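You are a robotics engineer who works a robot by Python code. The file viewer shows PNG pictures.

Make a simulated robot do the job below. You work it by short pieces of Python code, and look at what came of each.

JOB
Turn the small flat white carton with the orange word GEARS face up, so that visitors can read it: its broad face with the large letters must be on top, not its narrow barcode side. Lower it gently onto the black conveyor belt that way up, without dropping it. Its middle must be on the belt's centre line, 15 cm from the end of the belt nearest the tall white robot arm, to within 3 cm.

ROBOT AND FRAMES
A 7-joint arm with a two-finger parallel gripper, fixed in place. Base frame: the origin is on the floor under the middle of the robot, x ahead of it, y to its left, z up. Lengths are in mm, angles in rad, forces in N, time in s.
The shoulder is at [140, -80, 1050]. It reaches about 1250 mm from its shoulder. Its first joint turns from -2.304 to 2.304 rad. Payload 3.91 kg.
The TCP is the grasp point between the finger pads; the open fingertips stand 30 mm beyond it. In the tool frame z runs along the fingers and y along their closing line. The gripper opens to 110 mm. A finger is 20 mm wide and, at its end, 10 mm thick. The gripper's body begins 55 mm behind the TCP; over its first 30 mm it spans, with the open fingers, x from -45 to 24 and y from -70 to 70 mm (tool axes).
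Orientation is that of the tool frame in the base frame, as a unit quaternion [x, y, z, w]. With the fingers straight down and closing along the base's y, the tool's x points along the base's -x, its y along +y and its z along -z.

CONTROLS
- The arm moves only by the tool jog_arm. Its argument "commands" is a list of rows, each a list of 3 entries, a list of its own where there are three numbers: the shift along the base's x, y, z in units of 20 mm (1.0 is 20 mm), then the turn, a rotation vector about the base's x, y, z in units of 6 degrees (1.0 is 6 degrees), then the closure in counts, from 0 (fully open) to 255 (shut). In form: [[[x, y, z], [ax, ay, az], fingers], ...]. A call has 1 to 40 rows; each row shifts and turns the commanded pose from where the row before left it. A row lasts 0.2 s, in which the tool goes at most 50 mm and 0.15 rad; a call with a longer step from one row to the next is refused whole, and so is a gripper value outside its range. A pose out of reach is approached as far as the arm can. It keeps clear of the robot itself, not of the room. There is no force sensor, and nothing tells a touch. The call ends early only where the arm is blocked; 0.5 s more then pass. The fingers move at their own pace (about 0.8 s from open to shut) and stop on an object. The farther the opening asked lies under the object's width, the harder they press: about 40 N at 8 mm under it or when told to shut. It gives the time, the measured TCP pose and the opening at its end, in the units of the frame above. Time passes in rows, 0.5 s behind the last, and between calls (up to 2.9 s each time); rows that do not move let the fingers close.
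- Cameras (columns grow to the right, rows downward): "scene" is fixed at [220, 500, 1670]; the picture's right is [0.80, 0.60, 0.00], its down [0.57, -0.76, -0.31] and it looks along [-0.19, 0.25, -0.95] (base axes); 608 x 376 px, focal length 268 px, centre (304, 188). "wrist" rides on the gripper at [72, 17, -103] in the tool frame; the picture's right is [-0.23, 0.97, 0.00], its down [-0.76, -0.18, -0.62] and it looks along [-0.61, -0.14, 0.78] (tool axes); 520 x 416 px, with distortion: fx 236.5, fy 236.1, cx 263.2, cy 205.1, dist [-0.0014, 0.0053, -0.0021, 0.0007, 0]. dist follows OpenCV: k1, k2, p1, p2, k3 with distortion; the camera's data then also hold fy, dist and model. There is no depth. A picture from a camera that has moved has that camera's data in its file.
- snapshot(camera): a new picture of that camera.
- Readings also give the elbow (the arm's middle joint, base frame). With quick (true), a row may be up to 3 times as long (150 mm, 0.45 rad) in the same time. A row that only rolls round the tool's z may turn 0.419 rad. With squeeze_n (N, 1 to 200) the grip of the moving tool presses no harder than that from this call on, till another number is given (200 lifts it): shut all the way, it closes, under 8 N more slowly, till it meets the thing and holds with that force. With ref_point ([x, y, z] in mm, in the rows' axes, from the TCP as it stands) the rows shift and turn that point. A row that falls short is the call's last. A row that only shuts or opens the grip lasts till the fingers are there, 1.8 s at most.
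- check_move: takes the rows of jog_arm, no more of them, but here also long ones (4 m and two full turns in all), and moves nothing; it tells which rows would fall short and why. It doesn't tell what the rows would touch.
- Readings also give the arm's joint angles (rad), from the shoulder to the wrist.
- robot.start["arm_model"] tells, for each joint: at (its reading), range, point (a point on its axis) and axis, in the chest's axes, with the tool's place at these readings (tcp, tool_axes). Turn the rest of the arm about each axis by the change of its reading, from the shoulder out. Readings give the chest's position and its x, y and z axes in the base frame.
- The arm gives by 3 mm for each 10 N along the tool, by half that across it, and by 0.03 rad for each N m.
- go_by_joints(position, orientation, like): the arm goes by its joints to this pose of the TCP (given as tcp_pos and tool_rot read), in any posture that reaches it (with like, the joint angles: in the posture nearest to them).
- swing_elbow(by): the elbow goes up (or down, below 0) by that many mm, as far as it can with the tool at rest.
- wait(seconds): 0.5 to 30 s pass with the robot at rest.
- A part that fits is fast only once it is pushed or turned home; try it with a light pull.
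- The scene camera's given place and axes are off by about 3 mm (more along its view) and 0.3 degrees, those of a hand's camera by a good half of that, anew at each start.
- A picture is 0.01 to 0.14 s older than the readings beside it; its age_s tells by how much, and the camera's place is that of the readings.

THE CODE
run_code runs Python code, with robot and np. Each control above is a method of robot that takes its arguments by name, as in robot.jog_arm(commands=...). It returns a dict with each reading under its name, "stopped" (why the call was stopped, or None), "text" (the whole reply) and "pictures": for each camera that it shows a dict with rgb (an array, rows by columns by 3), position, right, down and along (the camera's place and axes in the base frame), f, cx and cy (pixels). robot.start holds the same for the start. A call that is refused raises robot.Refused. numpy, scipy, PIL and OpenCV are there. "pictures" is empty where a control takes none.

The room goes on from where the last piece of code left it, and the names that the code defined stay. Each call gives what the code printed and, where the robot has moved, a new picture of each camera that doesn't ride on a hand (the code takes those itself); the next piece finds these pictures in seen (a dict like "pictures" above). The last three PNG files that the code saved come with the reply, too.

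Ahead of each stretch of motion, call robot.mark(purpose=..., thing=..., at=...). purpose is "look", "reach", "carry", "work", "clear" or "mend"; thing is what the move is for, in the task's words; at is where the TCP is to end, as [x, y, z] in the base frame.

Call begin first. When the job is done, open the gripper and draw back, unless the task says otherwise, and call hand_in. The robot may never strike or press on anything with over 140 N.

Request:
begin()

```text
The code runs in /workdir/runs/start0.
time: 0.0
tcp_pos: [-90.2, 639.9, 1252.4]
tool_rot: [0.0, 1.0, 0.0, 0.0]
gripper_width: 110.2
joint angles: [-1.782, 0.417, 0.141, 1.384, -0.059, 1.344, 1.925]
elbow: [81.5, 171.3, 1526.3]
chest position: [140.5, 0.3, 1049.1]
chest axes: [[1.0, -0.0002, 0.0], [0.0002, 1.0, 0.0], [0.0, 0.0, 1.0]]
at 0 s; pictures: scene
```

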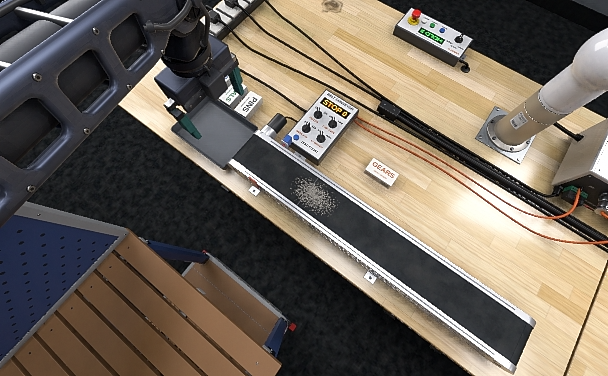

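```python
from PIL import Image
import cv2
def show(d,ind=0):
    for k,v in d.items():
        if isinstance(v,dict):
            print(' '*ind+k); show(v,ind+2)
        elif isinstance(v,np.ndarray) and v.size>50: print(' '*ind+k,v.shape)
        else: print(' '*ind+k,v)
show(robot.start)
s=robot.snapshot(camera='scene'); 
S=s['pictures']['scene']
w=robot.snapshot(camera='wrist'); W=w['pictures']['wrist']
show(w)
im=Image.fromarray(S['rgb']); im.resize((1824,1128),Image.LANCZOS).save('s.png')
Image.fromarray(W['rgb']).resize((1040,832),Image.LANCZOS).save('w.png')
im.crop((340,135,420,205)).resize((960,840),Image.BICUBIC).save('c.png')
```

```text
stopped None
text time: 0.0
tcp_pos: [-90.2, 639.9, 1252.4]
tool_rot: [0.0, 1.0, 0.0, 0.0]
gripper_width: 110.2
joint angles: [-1.782, 0.417, 0.141, 1.384, -0.059, 1.344, 1.925]
elbow: [81.5, 171.3, 1526.3]
chest position: [140.5, 0.3, 1049.1]
chest axes: [[1.0, -0.0002, 0.0], [0.0002, 1.0, 0.0], [0.0, 0.0, 1.0]]
time 0.0
tcp_pos [-90.2, 639.9, 1252.4]
tool_rot [0.0, 1.0, 0.0, 0.0]
gripper_width 110.2
joint angles [-1.782, 0.417, 0.141, 1.384, -0.059, 1.344, 1.925]
elbow [81.5, 171.3, 1526.3]
chest position [140.5, 0.3, 1049.1]
chest axes [[1.0, -0.0002, 0.0], [0.0002, 1.0, 0.0], [0.0, 0.0, 1.0]]
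pictures
  scene
    position [ 220.  500. 1670.]
    right [0.7975 0.6033 0.    ]
    down [ 0.5738 -0.7586 -0.3085]
    along [-0.1861  0.2461 -0.9512]
    f 268.0
    cx 304.0
    cy 188.0
    age_s 0.101
    rgb (376, 608, 3)
  wrist
    position [-162.   654.8 1356.2]
    right [ 2.292e-01  9.733e-01 -4.000e-04]
    down [ 0.7617 -0.1791  0.6227]
    along [ 0.606  -0.1431 -0.7825]
    f 236.5
    cx 263.2
    cy 205.1
    fy 236.1
    dist [-0.0014  0.0053 -0.0021  0.0007  0.    ]
    model radial
    age_s 0.021
    rgb (416, 520, 3)
arm_model
  at [-1.78146, 0.41748, 0.14172, 1.3837, -0.05899, 1.34425, 1.92457]
  range [[-2.25147, 2.25147], [-1.46608, 2.05949], [-2.56563, 2.56563], [0.03491, 2.56563], [-2.86234, 2.86234], [-2.00713, 2.00713], [-3.00197, 3.00197]]
  point [[0.0, -80.0, -169.8], [0.0, -80.0, 0.2], [-13.8, -15.7, 148.5], [-60.4, 172.5, 476.6], [-115.3, 328.8, 484.1], [-229.8, 639.2, 408.0], [-229.8, 639.2, 338.0]]
  axis [[0.0, 0.0, -1.0], [-0.9779, -0.209, 0.0], [-0.0848, 0.3965, 0.9141], [-0.9411, -0.3332, 0.0573], [-0.3373, 0.9143, -0.2243], [-0.9382, -0.3462, -0.0001], [0.0, 0.0004, -1.0]]
  slides [False, False, False, False, False, False, False]
  tcp [-229.8, 639.3, 203.0]
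  tool_axes [[-1.0, 0.0003, 0.0], [0.0003, 1.0, 0.0004], [0.0, 0.0004, -1.0]]
stopped None
text taken
taken 
pictures
  wrist
    position [-162.   654.8 1356.2]
    right [ 2.292e-01  9.733e-01 -4.000e-04]
    down [ 0.7617 -0.1791  0.6227]
    along [ 0.606  -0.1431 -0.7825]
    f 236.5
    cx 263.2
    cy 205.1
    fy 236.1
    dist [-0.0014  0.0053 -0.0021  0.0007  0.    ]
    model radial
    age_s 0.021
    rgb (416, 520, 3)
at 0 s; pictures: s.png, w.png, c.png
```

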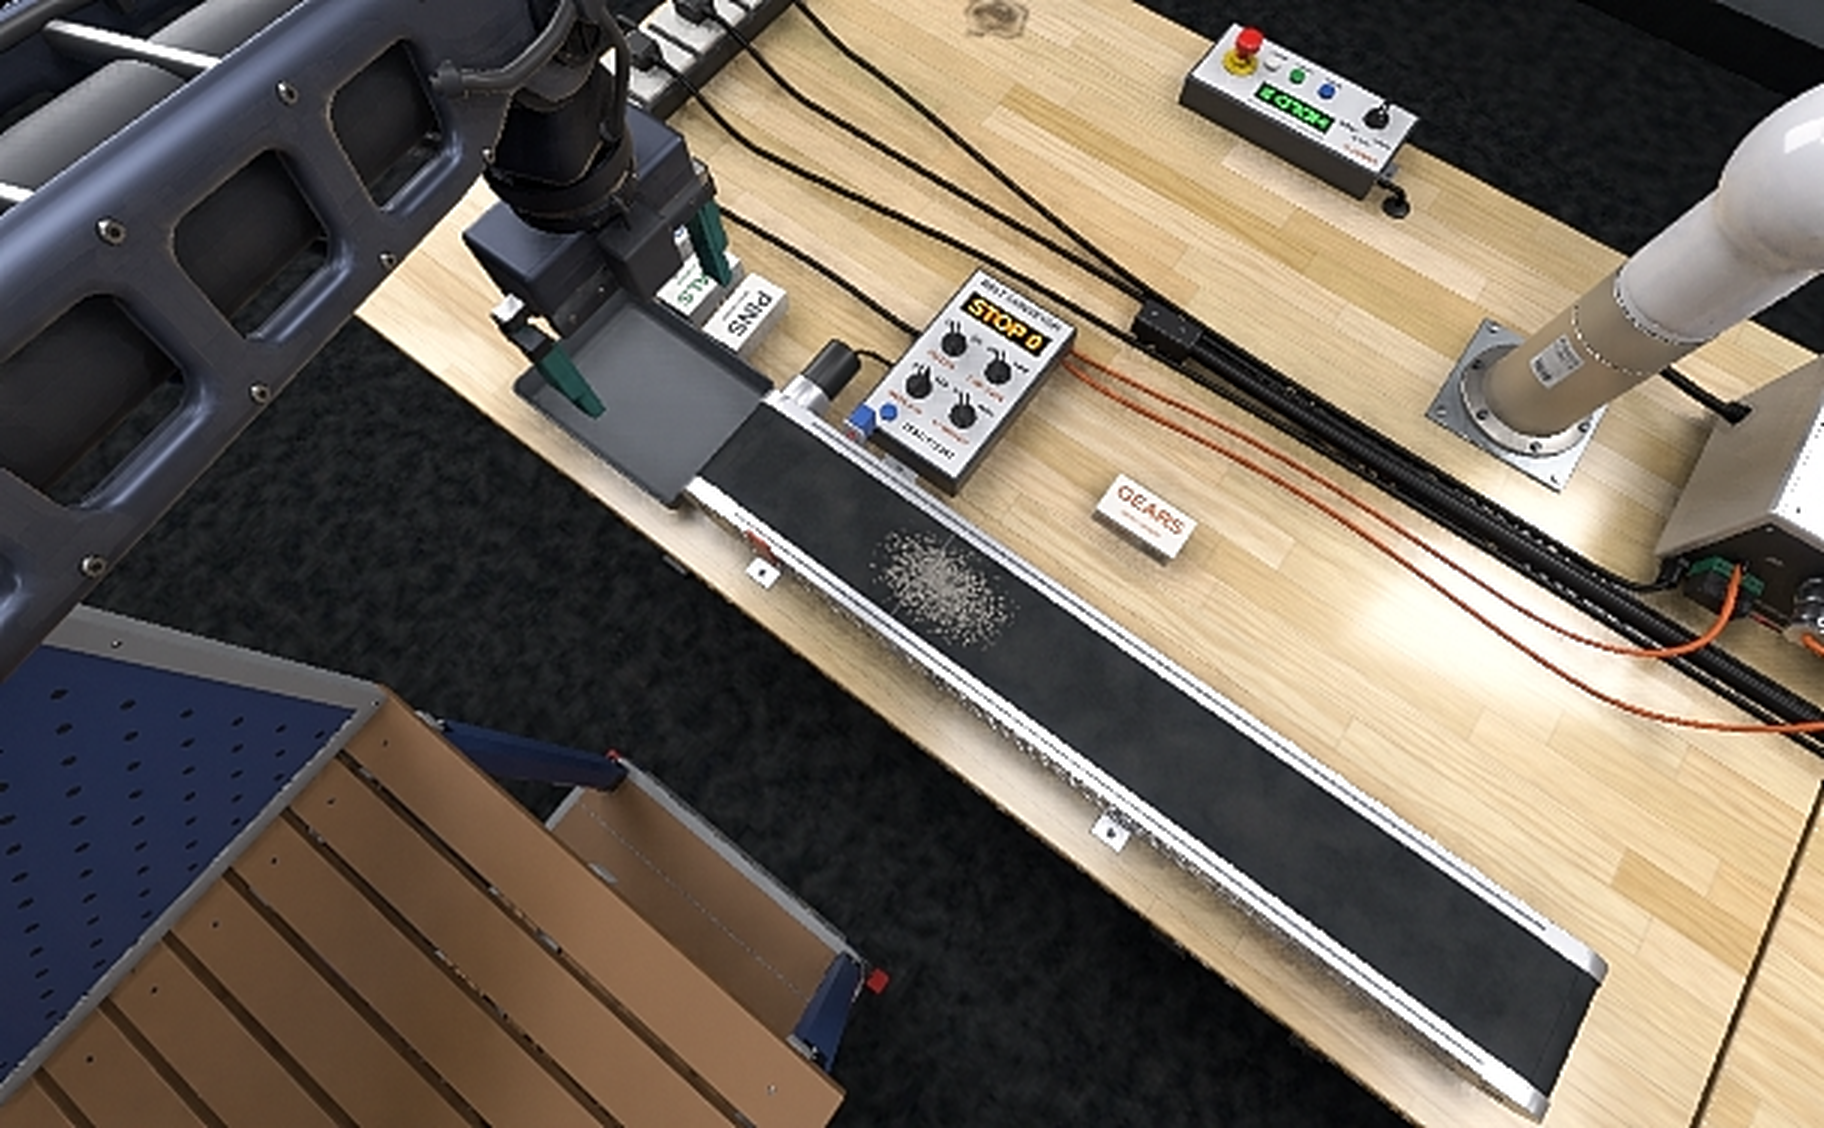

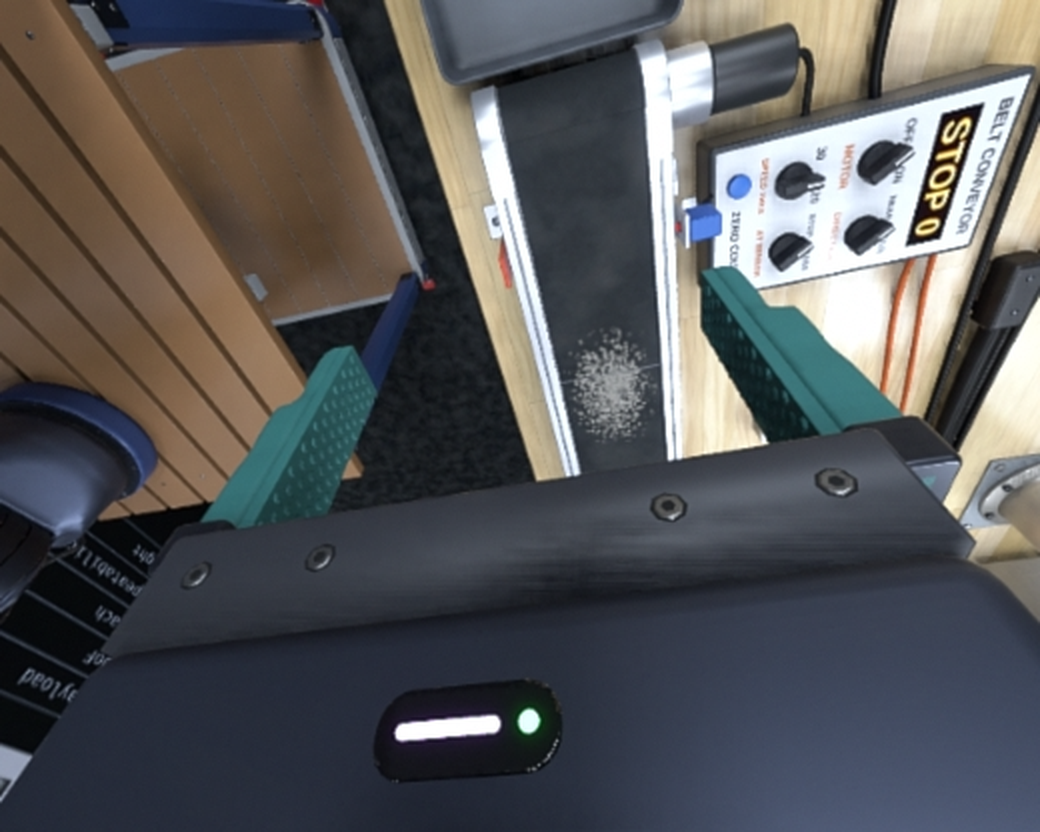

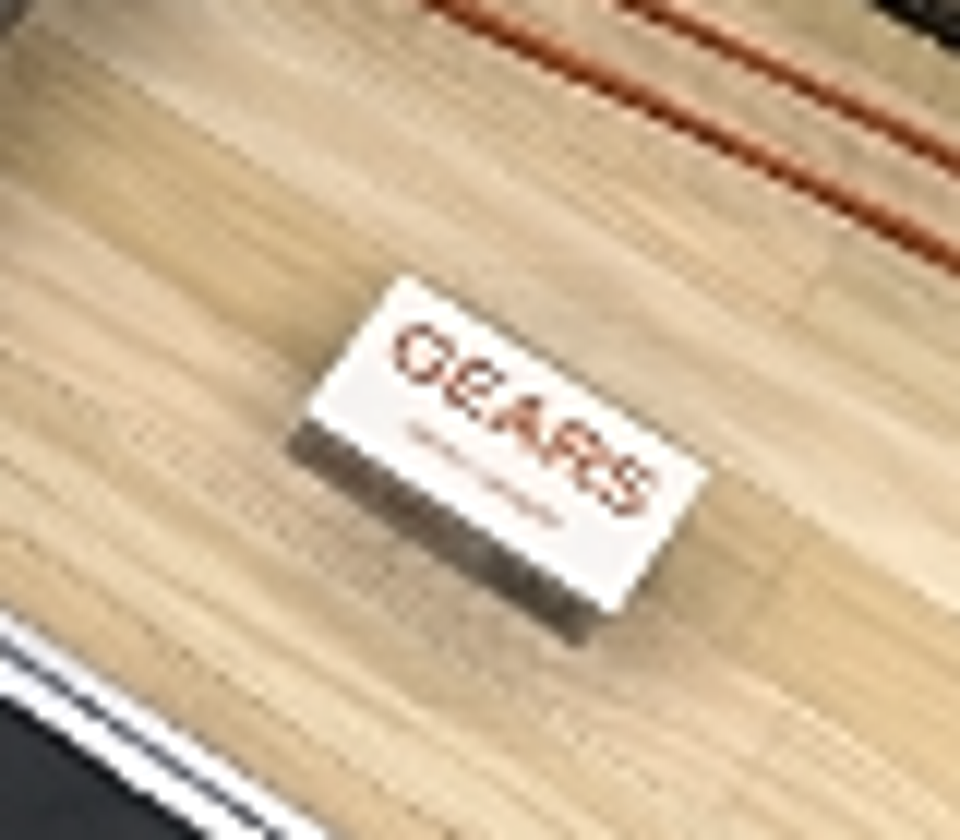

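```python
from PIL import ImageDraw
def ray(P,u,v):
    u=float(u);v=float(v)
    if 'dist' in P:
        K=np.array([[P['f'],0,P['cx']],[0,P.get('fy',P['f']),P['cy']],[0,0,1]])
        x,y=cv2.undistortPoints(np.array([[[u,v]]]),K,np.array(P['dist'],float))[0,0]
    else: x,y=(u-P['cx'])/P['f'],(v-P['cy'])/P['f']
    d=np.array(P['right'])*x+np.array(P['down'])*y+np.array(P['along'])
    return np.array(P['position'],float),d/np.linalg.norm(d)
def onz(P,u,v,z):
    o,d=ray(P,u,v); return o+d*(z-o[2])/d[2]
def proj(P,X):
    X=np.array(X,float)-P['position']
    c=np.array([X@P['right'],X@P['down'],X@P['along']])
    if 'dist' in P:
        K=np.array([[P['f'],0,P['cx']],[0,P.get('fy',P['f']),P['cy']],[0,0,1]])
        return cv2.projectPoints(c[None],np.zeros(3),np.zeros(3),K,np.array(P['dist'],float))[0][0,0]
    return np.array([P['cx']+P['f']*c[0]/c[2],P['cy']+P['f']*c[1]/c[2]])
def tri(obs):
    A=np.zeros((3,3));b=np.zeros(3);R=[ray(*o) for o in obs]
    for o,d in R:
        M=np.eye(3)-np.outer(d,d);A+=M;b+=M@o
    X=np.linalg.solve(A,b)
    return X,[np.linalg.norm(np.cross(X-o,d)) for o,d in R]
def crop(P,box,k,name,step=10,pts=None):
    im=Image.fromarray(P['rgb']).crop(box).resize(((box[2]-box[0])*k,(box[3]-box[1])*k),Image.BICUBIC)
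    d=ImageDraw.Draw(im)
    for u in range(-(-box[0]//step)*step,box[2],step):
        x=(u-box[0]+.5)*k; d.line([x,0,x,8],fill=(255,0,255)); d.text((x+2,8),str(u),fill=(255,0,255))
    for v in range(-(-box[1]//step)*step,box[3],step):
        y=(v-box[1]+.5)*k; d.line([0,y,8,y],fill=(255,0,255)); d.text((10,y-5),str(v),fill=(255,0,255))
    if pts is not None:
        for p in pts:
            x=(p[0]-box[0]+.5)*k;y=(p[1]-box[1]+.5)*k
            d.line([x-5,y,x+5,y],fill=(0,255,0));d.line([x,y-5,x,y+5],fill=(0,255,0))
    im.save(name)
crop(S,(210,80,370,230),7,'a.png')
crop(W,(220,0,520,240),5,'b.png')
crop(S,(460,280,560,376),10,'c.png')
```

```text
at 0 s; pictures: a.png, b.png, c.png
```

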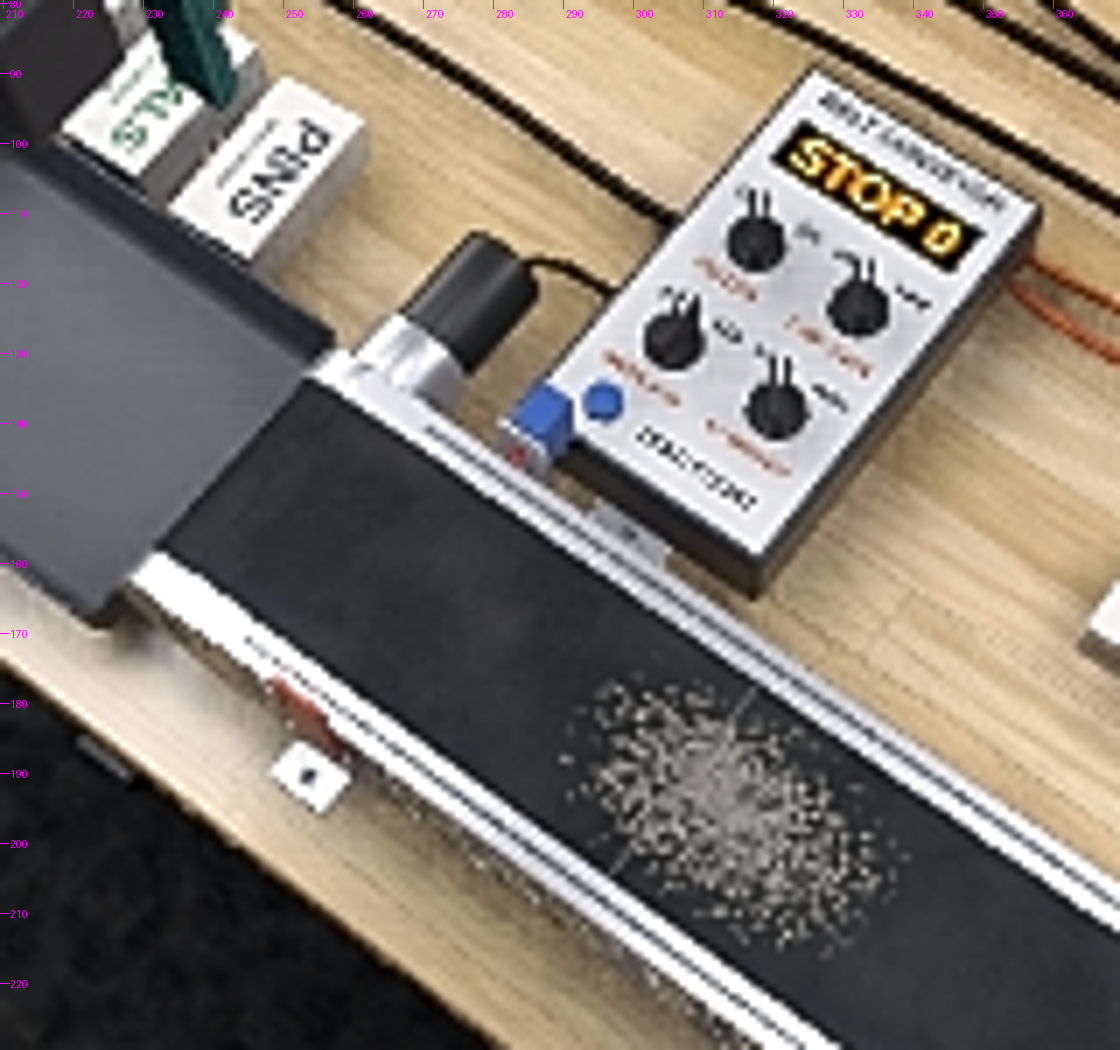

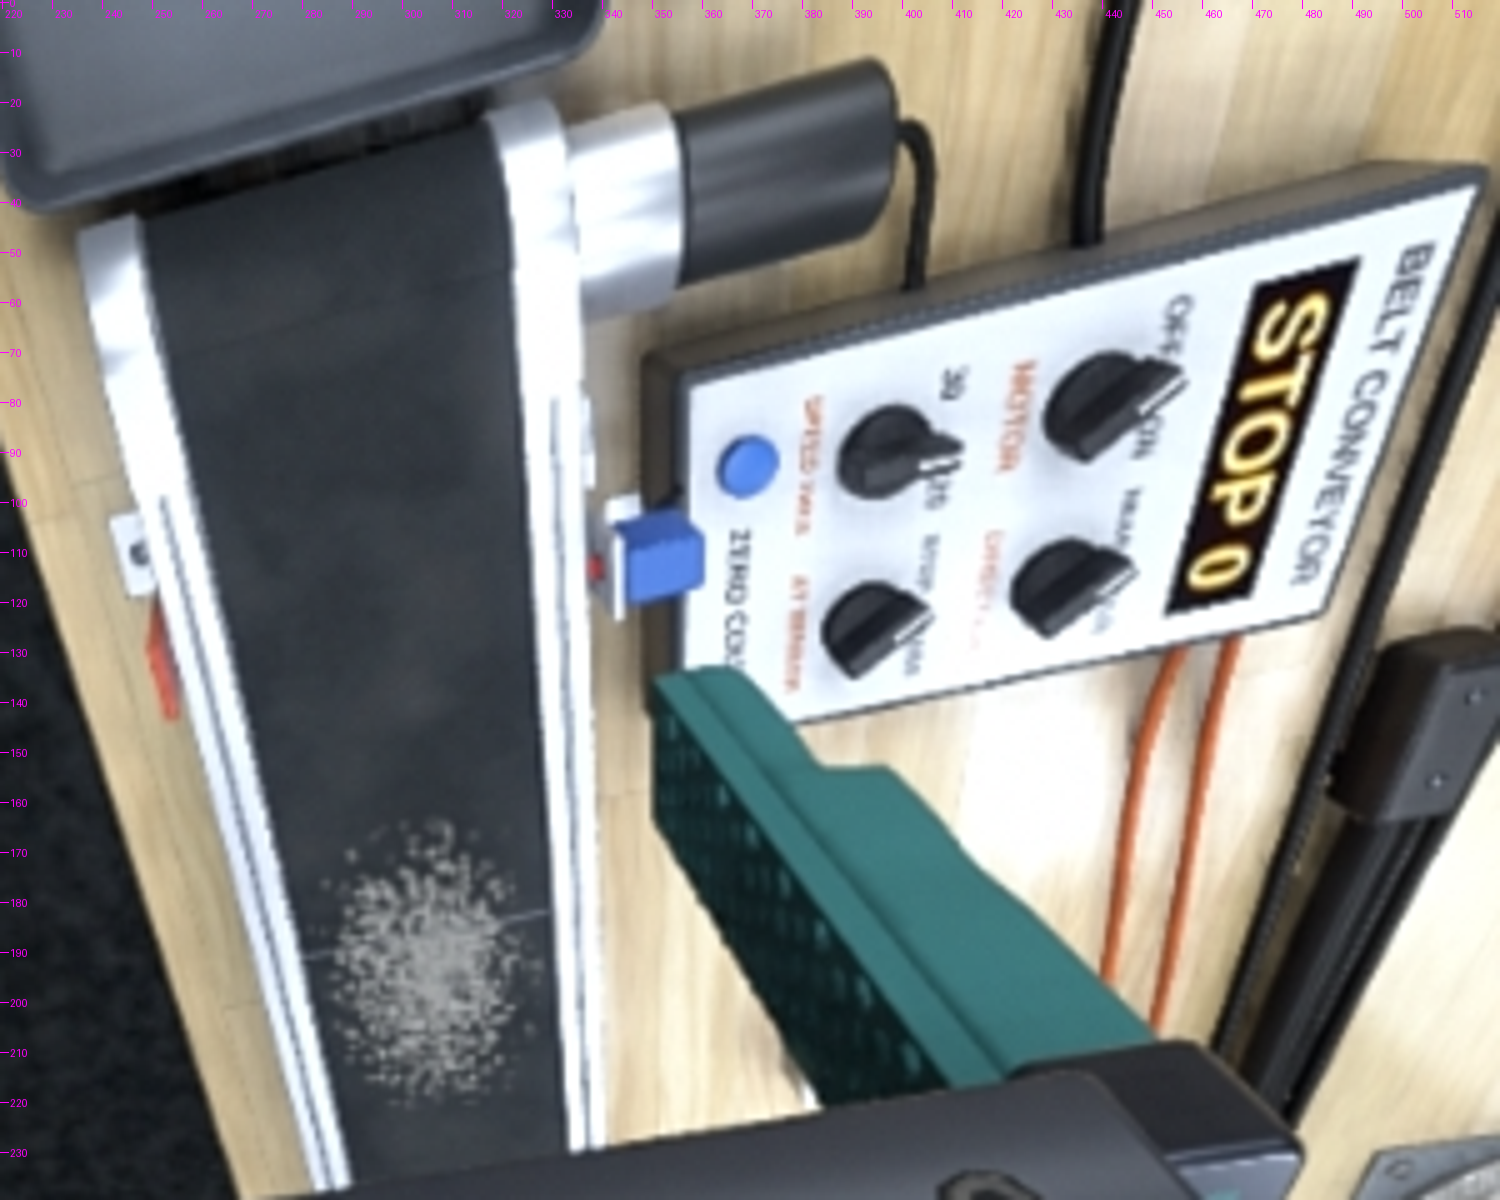

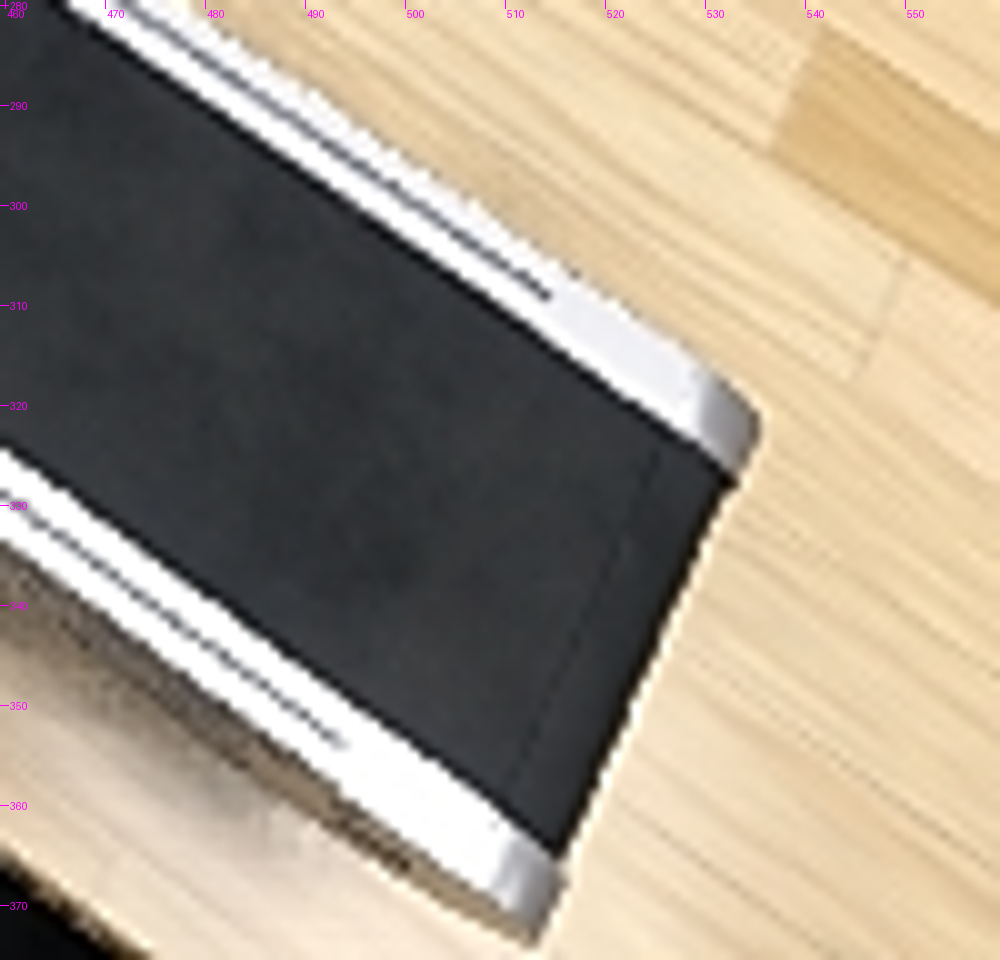

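```python
np.set_printoptions(precision=1,suppress=True)
pairs={'seam far':((317.2,177.8),(329,181.7)),'seam near':((296.8,204.3),(280,191.5)),
'bolt':((253.5,190.4),(247.3,110)),'blue':((295.7,136.8),(369,92.7)),'red':((283.3,144.5),(338.5,113.2)),
'panel c1':((325.7,89.3),(514.5,36.5)),'panel c2':((357,109.5),(483.5,121.5)),'blob':((312,195),(305,193.5)),
'slot end far':((270,140.7),(330.3,78.5)),'slot near':((244.5,170.5),(252,98.5)),
'cable':((306,111),(437,48)),'motorcable':((297,121.5),(402,58))}
for k,(a,b) in pairs.items():
    X,e=tri([(S,*a),(W,*b)]);print(k,X,np.array(e))
```

```text
seam far [ 97.5 719.5 988.5] [1.5 1.5]
seam near [ 98.3 627.6 988.7] [1.5 1.5]
bolt [-41.2 597.9 919. ] [1. 1.]
blue [-34.4 794.  961.3] [1.6 1.6]
red [ -30.9  736.3 1006.8] [1.1 1.1]
panel c1 [-60.7 982.8 960.8] [2.9 2.9]
panel c2 [ 58.  983.8 957.7] [2. 2.]
blob [114.9 672.9 987.1] [1. 1.]
slot end far [-75.  730.  989.2] [0.3 0.3]
slot near [-74.1 617.8 987.1] [0.8 0.8]
cable [-68.8 891.1 947.1] [1.4 1.4]
motorcable [-68.  843.5 948.4] [1.6 1.6]
at 0 s; pictures: none, as the robot has not moved
```

```python
for n,p in {'far tangent':(525.5,324),'near tangent':(510.5,359.5),'far end':(533,327.5),'near end':(515.3,365),'farL':(254,133.5),'nearL':(232,158),'mid far':(466,280),'mid near':(460,324.5)}.items():
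    print(n,onz(S,*p,988),onz(S,*p,970))
cor=[(340+402/12-.5,135+273/12-.5),(340+711/12-.5,135+466/12-.5),(340+615/12-.5,135+612/12-.5),(340+305/12-.5,135+412/12-.5)]
for z in (935,945,955):
    C=np.array([onz(S,*p,z) for p in cor]);print(z,C,C.mean(0),[np.linalg.norm(C[i]-C[i-1]).round(1) for i in range(4)])
bot=[(340+283/12-.5,135+452/12-.5),(340+580/12-.5,135+648/12-.5)]
for z in (910,915,920):print([onz(S,*p,z) for p in bot])
print('white arm',onz(S,507,133,930))
ims=[robot.snapshot(camera='scene')['pictures']['scene']['rgb'].astype(float) for i in range(8)]
S2=dict(S);S2['rgb']=np.mean(ims,0).astype(np.uint8)
crop(S2,(355,150,405,195),20,'a.png',5)
```

```text
far tangent [690.5 721.5 988. ] [702.9 727.3 970. ]
near tangent [692.4 633.9 988. ] [704.8 637.4 970. ]
far end [707.1 725.  988. ] [719.9 730.9 970. ]
near end [705.2 630.4 988. ] [718.  633.8 970. ]
farL [-126.6  720.9  988. ] [-135.8  726.8  970. ]
nearL [-125.7  625.7  988. ] [-134.8  629.   970. ]
mid far [538. 726. 988.] [546.4 732.  970. ]
mid near [571.  629.8 988. ] [580.2 633.2 970. ]
935 [[182.6 892.  935. ]
 [270.7 894.1 935. ]
 [271.7 847.6 935. ]
 [183.7 846.1 935. ]] [227.2 869.9 935. ] [np.float64(46.0), np.float64(88.1), np.float64(46.5), np.float64(88.0)]
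945 [[183.1 886.7 945. ]
 [270.  888.7 945. ]
 [271.  842.9 945. ]
 [184.2 841.4 945. ]] [227.1 864.9 945. ] [np.float64(45.3), np.float64(86.9), np.float64(45.8), np.float64(86.8)]
955 [[183.6 881.4 955. ]
 [269.3 883.3 955. ]
 [270.3 838.1 955. ]
 [184.7 836.7 955. ]] [227.  859.9 955. ] [np.float64(44.7), np.float64(85.7), np.float64(45.2), np.float64(85.6)]
[array([184. , 845.3, 910. ]), array([271.5, 846.1, 910. ])]
[array([184.2, 843.1, 915. ]), array([271.1, 843.8, 915. ])]
[array([184.5, 840.8, 920. ]), array([270.8, 841.5, 920. ])]
white arm [ 470.2 1215.7  930. ]
at 0 s; pictures: a.png
```

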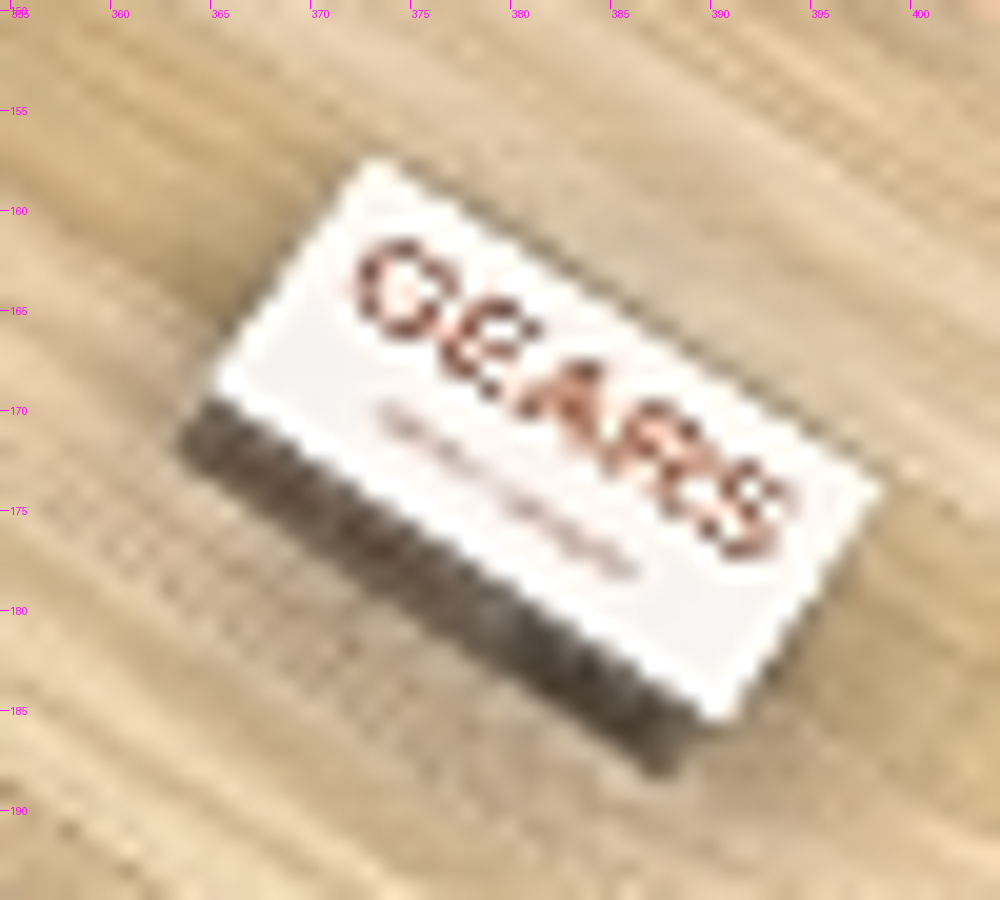

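```python
from scipy.spatial.transform import Rotation as Rot
def rows_path(pts,n,grip,rotv=(0,0,0),smooth=True):
    pts=np.array(pts,float)
    # Bezier through control points, eased by arc length
    t=np.linspace(0,1,400);P=np.repeat(pts[None],400,0)
    while P.shape[1]>1:P=P[:,:-1]*(1-t)[:,None,None]+P[:,1:]*t[:,None,None]
    P=P[:,0];L=np.r_[0,np.cumsum(np.linalg.norm(np.diff(P,axis=0),axis=1))]
    u=np.linspace(0,1,n+1);e=(1-np.cos(np.pi*u))/2
    Q=np.array([np.interp(e*L[-1],L,P[:,i]) for i in range(3)]).T
    g=np.broadcast_to(grip,(n,))
    return [[((Q[i+1]-Q[i])/20).tolist(),(np.array(rotv)*(e[i+1]-e[i])/np.radians(6)).tolist(),int(round(g[i]))] for i in range(n)],Q
p0=np.array(robot.start['tcp_pos']);p1=np.array([227,865,1040.])
rows,Q=rows_path([p0,[227,865,1170],p1],17,np.linspace(0,60,17),(0,0,np.radians(1.0)))
print(np.linalg.norm(np.diff(Q,axis=0),axis=1).max())
c=robot.check_move(commands=rows);print(c['text'])
```

```text
43.184837700145934
every row is in reach
at 0 s; pictures: scene
```

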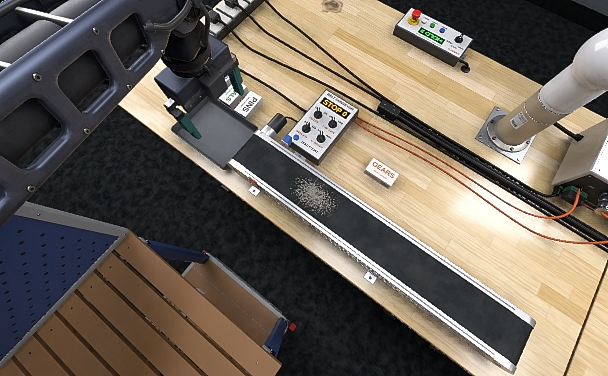

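```python
robot.mark(purpose='reach',thing='white GEARS carton',at=[227,865,952])
r=robot.jog_arm(commands=rows);print(r['text'])
W1=robot.snapshot(camera='wrist')['pictures']['wrist']
Image.fromarray(W1['rgb']).resize((1040,832),Image.LANCZOS).save('w.png')
C=np.array([onz(S,*p,945) for p in cor])
pp=np.array([proj(W1,c) for c in C]);print(pp)
c=pp.mean(0).astype(int)
crop(W1,(c[0]-70,c[1]-75,c[0]+70,c[1]+75),7,'a.png',10,pp)
```

```text
time: 4.0
tcp_pos: [227.8, 865.3, 1040.3]
tool_rot: [-0.009, 1.0, 0.001, 0.0]
gripper_width: 83.9
joint angles: [-1.442, 0.92, 0.084, 0.937, -0.07, 1.286, 1.492]
elbow: [193.9, 375.6, 1342.3]
joints allow a turn about the tool's z of: [1.745, -4.887]
chest position: [140.5, 0.4, 1049.1]
chest axes: [[1.0, -0.0002, 0.0], [0.0002, 1.0, -0.0001], [0.0, 0.0001, 1.0]]
[[281.1  59.3]
 [298.1 163.9]
 [251.1 173.6]
 [221.5  75.8]]
at 4 s; pictures: scene, w.png, a.png
```

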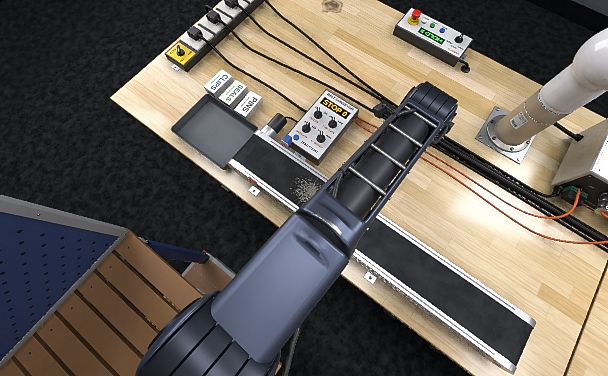

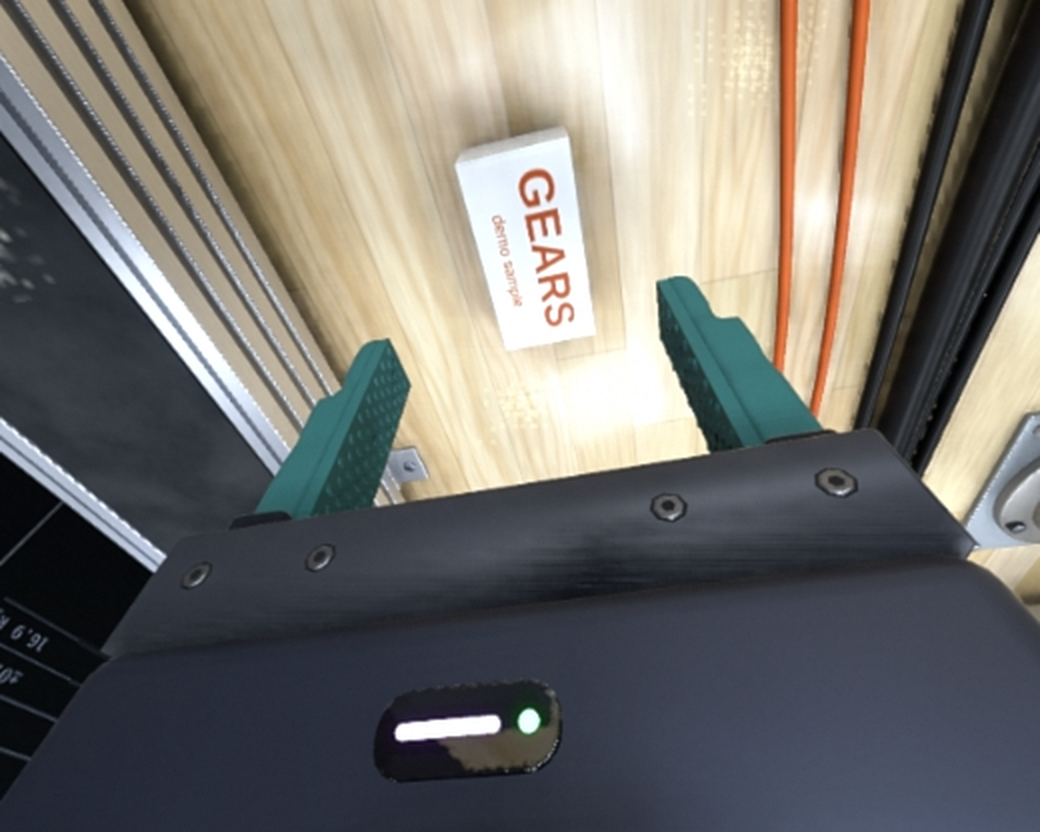

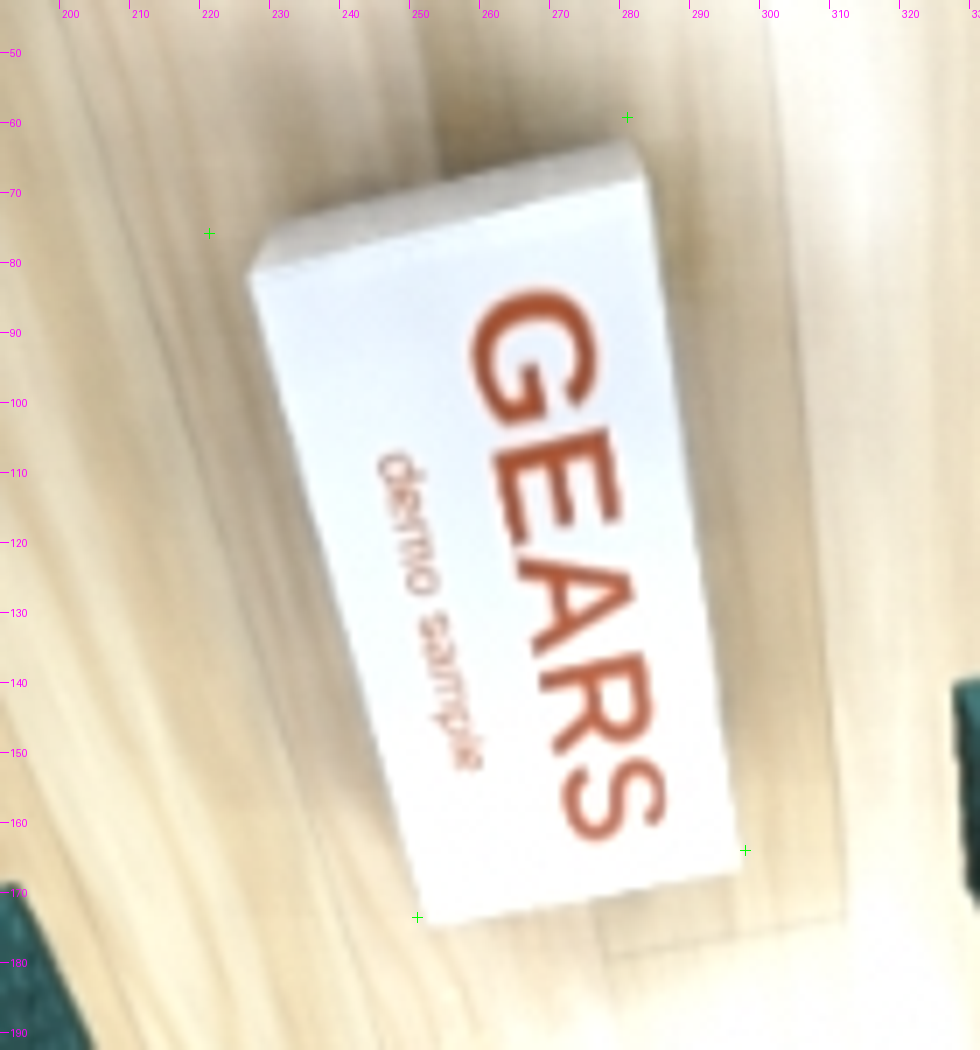

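```python
wc=[(283.8,67.8),(297.3,166.7),(253.2,175.2),(227,81.8)]
T=[]
for a,b in zip(cor,wc):
    X,e=tri([(S,*a),(W1,*b)]);T.append(X);print(X,np.array(e))
print('bottom NL',tri([(S,*bot[0]),(W1,231.5,74.5)]))
for z in (940,943,946,949):
    C=np.array([onz(W1,*p,z) for p in wc]);print(z,C.mean(0),[float(np.linalg.norm(C[i]-C[i-1]).round(1)) for i in range(4)],np.degrees(np.arctan2(*(C[1]+C[2]-C[0]-C[3])[[1,0]])))
    for zb in (912,915,918,921): print('   ',zb,proj(W1,[*C[0][:2],zb]),proj(W1,[*C[3][:2],zb]))
# foot bolt of conveyor in wrist picture
print(onz(W1,204.5,232.5,918))
print(W1['position'])
crop(W1,(0,0,260,300),4,'b.png',20)
```

```text
[185.7 886.5 947.8] [2.8 2.8]
[270.1 887.1 948.8] [0.5 0.5]
[271.9 843.7 945.1] [1.2 1.2]
[186.6 843.1 943.3] [2.7 2.7]
bottom NL (array([186.7, 843.7, 915.4]), [np.float64(2.565868199439492), np.float64(2.5658681994394583)])
940 [232.8 865.7 940. ] [44.7, 86.1, 44.4, 86.3] 0.028010852945131268
    912 [281.5  62.1] [230.8  74.8]
    915 [281.7  62.7] [230.4  75.5]
    918 [282.   63.2] [230.   76.2]
    921 [282.2  63.8] [229.7  76.9]
943 [231.7 865.9 943. ] [44.0, 84.9, 43.7, 85.1] 0.02801085294513745
    912 [281.3  61.5] [231.2  74.1]
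    915 [281.5  62.1] [230.8  74.7]
    918 [281.7  62.6] [230.5  75.4]
    921 [281.9  63.2] [230.1  76.1]
946 [230.5 866.1 946. ] [43.4, 83.6, 43.0, 83.8] 0.028010852945182765
    912 [281.   60.9] [231.6  73.3]
    915 [281.2  61.4] [231.3  74. ]
    918 [281.4  62. ] [230.9  74.6]
    921 [281.7  62.5] [230.5  75.3]
949 [229.4 866.2 949. ] [42.7, 82.3, 42.4, 82.5] 0.028010852945110912
    912 [280.8  60.3] [232.   72.5]
    915 [281.   60.8] [231.7  73.2]
    918 [281.2  61.3] [231.3  73.8]
    921 [281.4  61.9] [230.9  74.5]
[362.6 754.4 918. ]
[ 156.5  878.9 1144. ]
at 4 s; pictures: b.png
```

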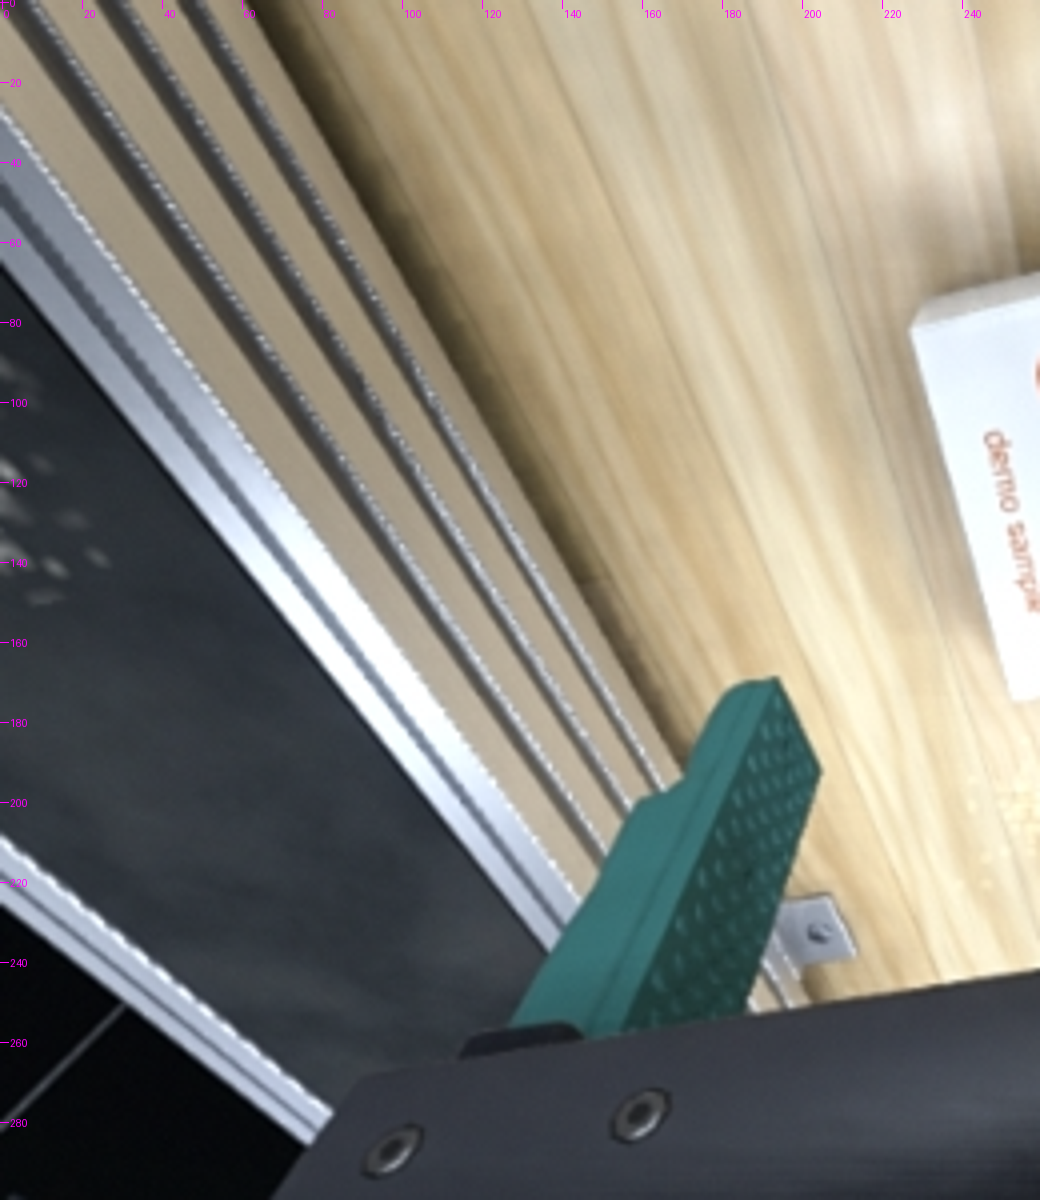

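```python
robot.mark(purpose='reach',thing='white GEARS carton',at=[231,866,952])
p0=np.array(r['tcp_pos'])
rows,Q=rows_path([p0,[231,866,1000],[231,866,952]],8,60,(0,0,np.radians(-0.9)))
rows+= [[[0,0,0],[0,0,0],60]]
rows+= [[[0,0,0],[0,0,0],255]]
r=robot.jog_arm(commands=rows,squeeze_n=18);print(r['text'])
W2=robot.snapshot(camera='wrist')['pictures']['wrist']
Image.fromarray(W2['rgb']).resize((1040,832),Image.LANCZOS).save('w.png')
```

```text
time: 8.7
tcp_pos: [231.9, 864.8, 951.4]
tool_rot: [0.0, 1.0, 0.0, -0.001]
gripper_width: 45.4
joint angles: [-1.44, 0.979, 0.075, 1.004, -0.07, 1.161, 1.508]
elbow: [199.0, 388.2, 1314.5]
joints allow a turn about the tool's z of: [1.745, -4.887]
chest position: [140.5, 0.3, 1049.1]
chest axes: [[1.0, -0.0002, 0.0], [0.0002, 1.0, -0.0001], [0.0, 0.0001, 1.0]]
at 9 s; pictures: scene, w.png
```

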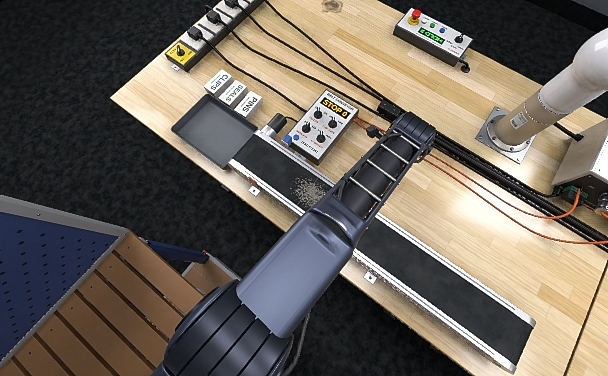

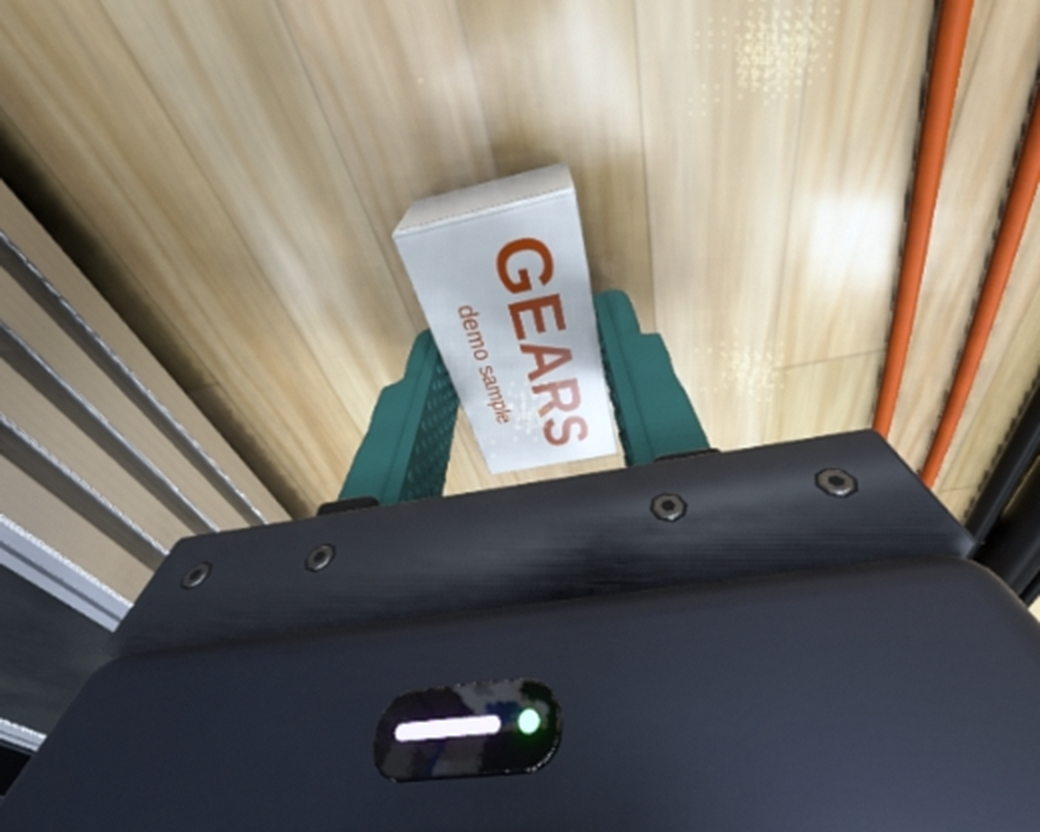

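```python
crop(W2,(185,70,325,250),6,'a.png',10)
crop(W2,(0,80,130,400),3,'b.png',20)
```

```text
at 9 s; pictures: a.png, b.png
```

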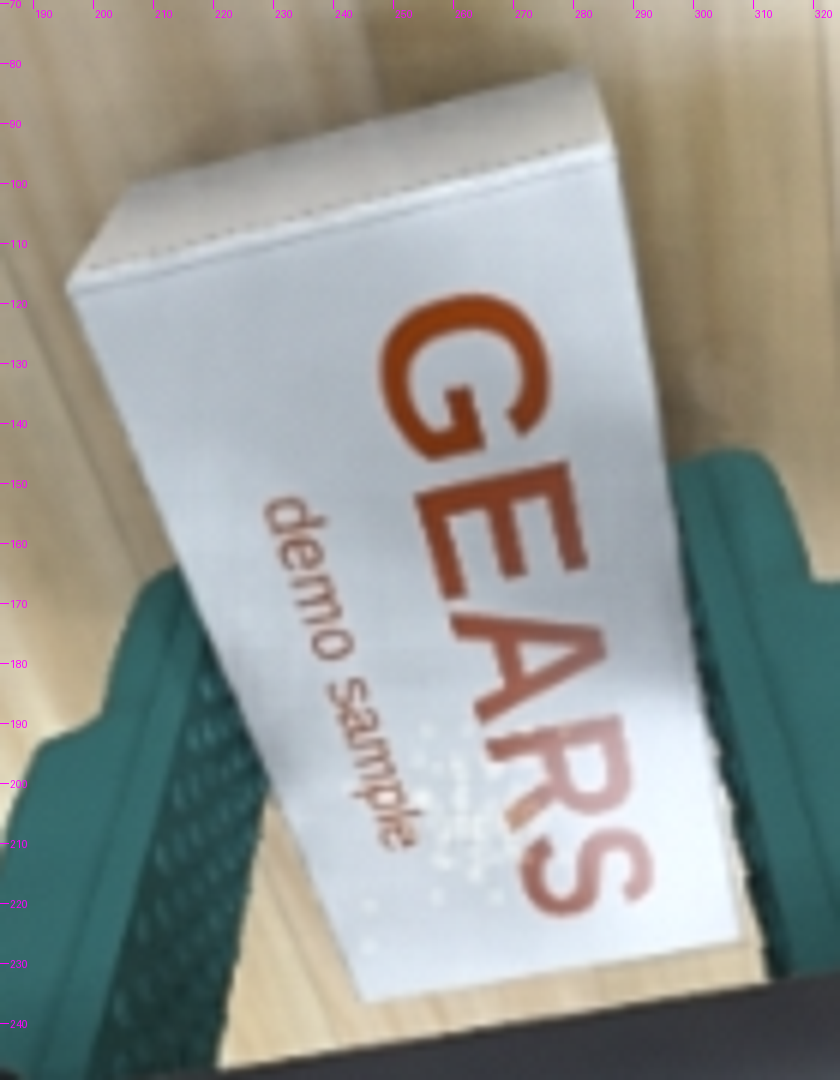

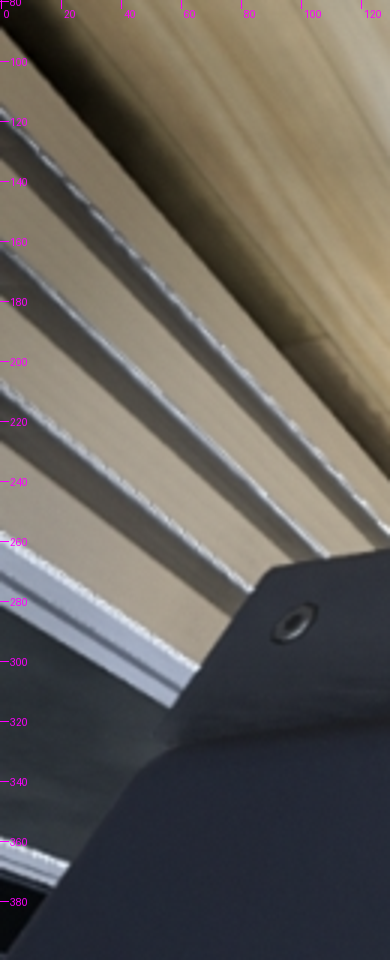

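```python
wc2=[(286.8,93.5),(307.7,226.2),(244.7,236.7),(195.3,117.3)]
for a,b in zip(wc,wc2):
    X,e=tri([(W1,*a),(W2,*b)]);print(X,np.array(e))
for z in (936,938,940,942,944):
    C=np.array([onz(W2,*p,z) for p in wc2]);print(z,C.mean(0),[float(np.linalg.norm(C[i]-C[i-1]).round(1)) for i in range(4)],np.degrees(np.arctan2(*(C[1]+C[2]-C[0]-C[3])[[1,0]])))
    for zb in (908,911,914,917): print('   ',zb,proj(W2,[*C[0][:2],zb]),proj(W2,[*C[3][:2],zb]))
print('obs bottom',(282.5,80.5),(206.5,100))
# table plank joint
print(tri([(W1,311,173.5),(W2,437,175)]), onz(W1,386,134.5,914), onz(W2,437,175,914),onz(W2,395,182.5,914),onz(W1,365,138,914))
# belt edges in W, W1, W2 at several z
for z in (982,985,988,991):
    print(z,'far: W',onz(W,329,181.7,z)[1].round(1),'W1',onz(W1,0,65,z)[1].round(1),onz(W1,136,237,z)[1].round(1),'W2',onz(W2,0,282,z)[1].round(1),onz(W2,56,315,z)[1].round(1),
      '| near: W',onz(W,280,191.5,z)[1].round(1),'W1',onz(W1,0,208,z)[1].round(1),onz(W1,82,277,z)[1].round(1),'W2',onz(W2,0,359,z)[1].round(1),onz(W2,22,367,z)[1].round(1))
```

```text
[193.2 887.9 917. ] [1.1 1.1]
[281.6 887.3 929.8] [1. 1.]
[280.1 840.9 932.1] [1.4 1.4]
[188.2 843.2 942.8] [1.2 1.2]
936 [232.1 863.4 936. ] [45.7, 87.1, 45.1, 86.8] 0.22677292074547487
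    908 [282.9  80.7] [206.  101.4]
    911 [283.2  81.8] [205.  102.8]
    914 [283.6  83. ] [204.  104.3]
    917 [284.   84.3] [202.9 105.9]
938 [230.8 863.7 938. ] [45.0, 85.7, 44.3, 85.3] 0.22677292074543884
    908 [282.6  79.7] [206.8 100.2]
    911 [282.9  80.9] [205.8 101.6]
    914 [283.3  82.1] [204.8 103.1]
    917 [283.7  83.3] [203.8 104.7]
940 [229.6 864.  940. ] [44.2, 84.2, 43.6, 83.8] 0.22677292074540156
    908 [282.3  78.8] [207.6  99. ]
    911 [282.6  79.9] [206.6 100.4]
    914 [283.   81.1] [205.6 101.9]
    917 [283.4  82.3] [204.6 103.4]
942 [228.3 864.3 942. ] [43.4, 82.7, 42.8, 82.4] 0.22677292074540262
    908 [282.   77.8] [208.4  97.8]
    911 [282.3  78.9] [207.4  99.2]
    914 [282.7  80.1] [206.5 100.6]
    917 [283.1  81.3] [205.4 102.2]
944 [227.1 864.6 944. ] [42.6, 81.2, 42.1, 80.9] 0.22677292074532315
    908 [281.7  76.8] [209.2  96.6]
    911 [282.  78.] [208.3  97.9]
    914 [282.4  79.1] [207.3  99.4]
    917 [282.7  80.3] [206.3 100.9]
obs bottom (282.5, 80.5) (206.5, 100)
(array([ 195.5,  893.1, 1042.2]), [np.float64(22.220030340477887), np.float64(22.22003034047781)]) [273.2 980.4 914. ] [268.9 978.8 914. ] [268.7 951.4 914. ] [272.5 960.  914. ]
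982 far: W 719.1 W1 722.1 721.5 W2 722.0 723.3 | near: W 625.7 W1 624.6 624.6 W2 626.5 627.5
985 far: W 718.6 W1 725.0 724.4 W2 728.7 729.8 | near: W 625.9 W1 629.3 629.3 W2 637.1 638.1
988 far: W 718.1 W1 727.9 727.4 W2 735.3 736.4 | near: W 626.1 W1 634.0 634.0 W2 647.7 648.6
991 far: W 717.6 W1 730.8 730.3 W2 741.9 743.0 | near: W 626.4 W1 638.7 638.7 W2 658.3 659.2
at 9 s; pictures: none, as the robot has not moved
```

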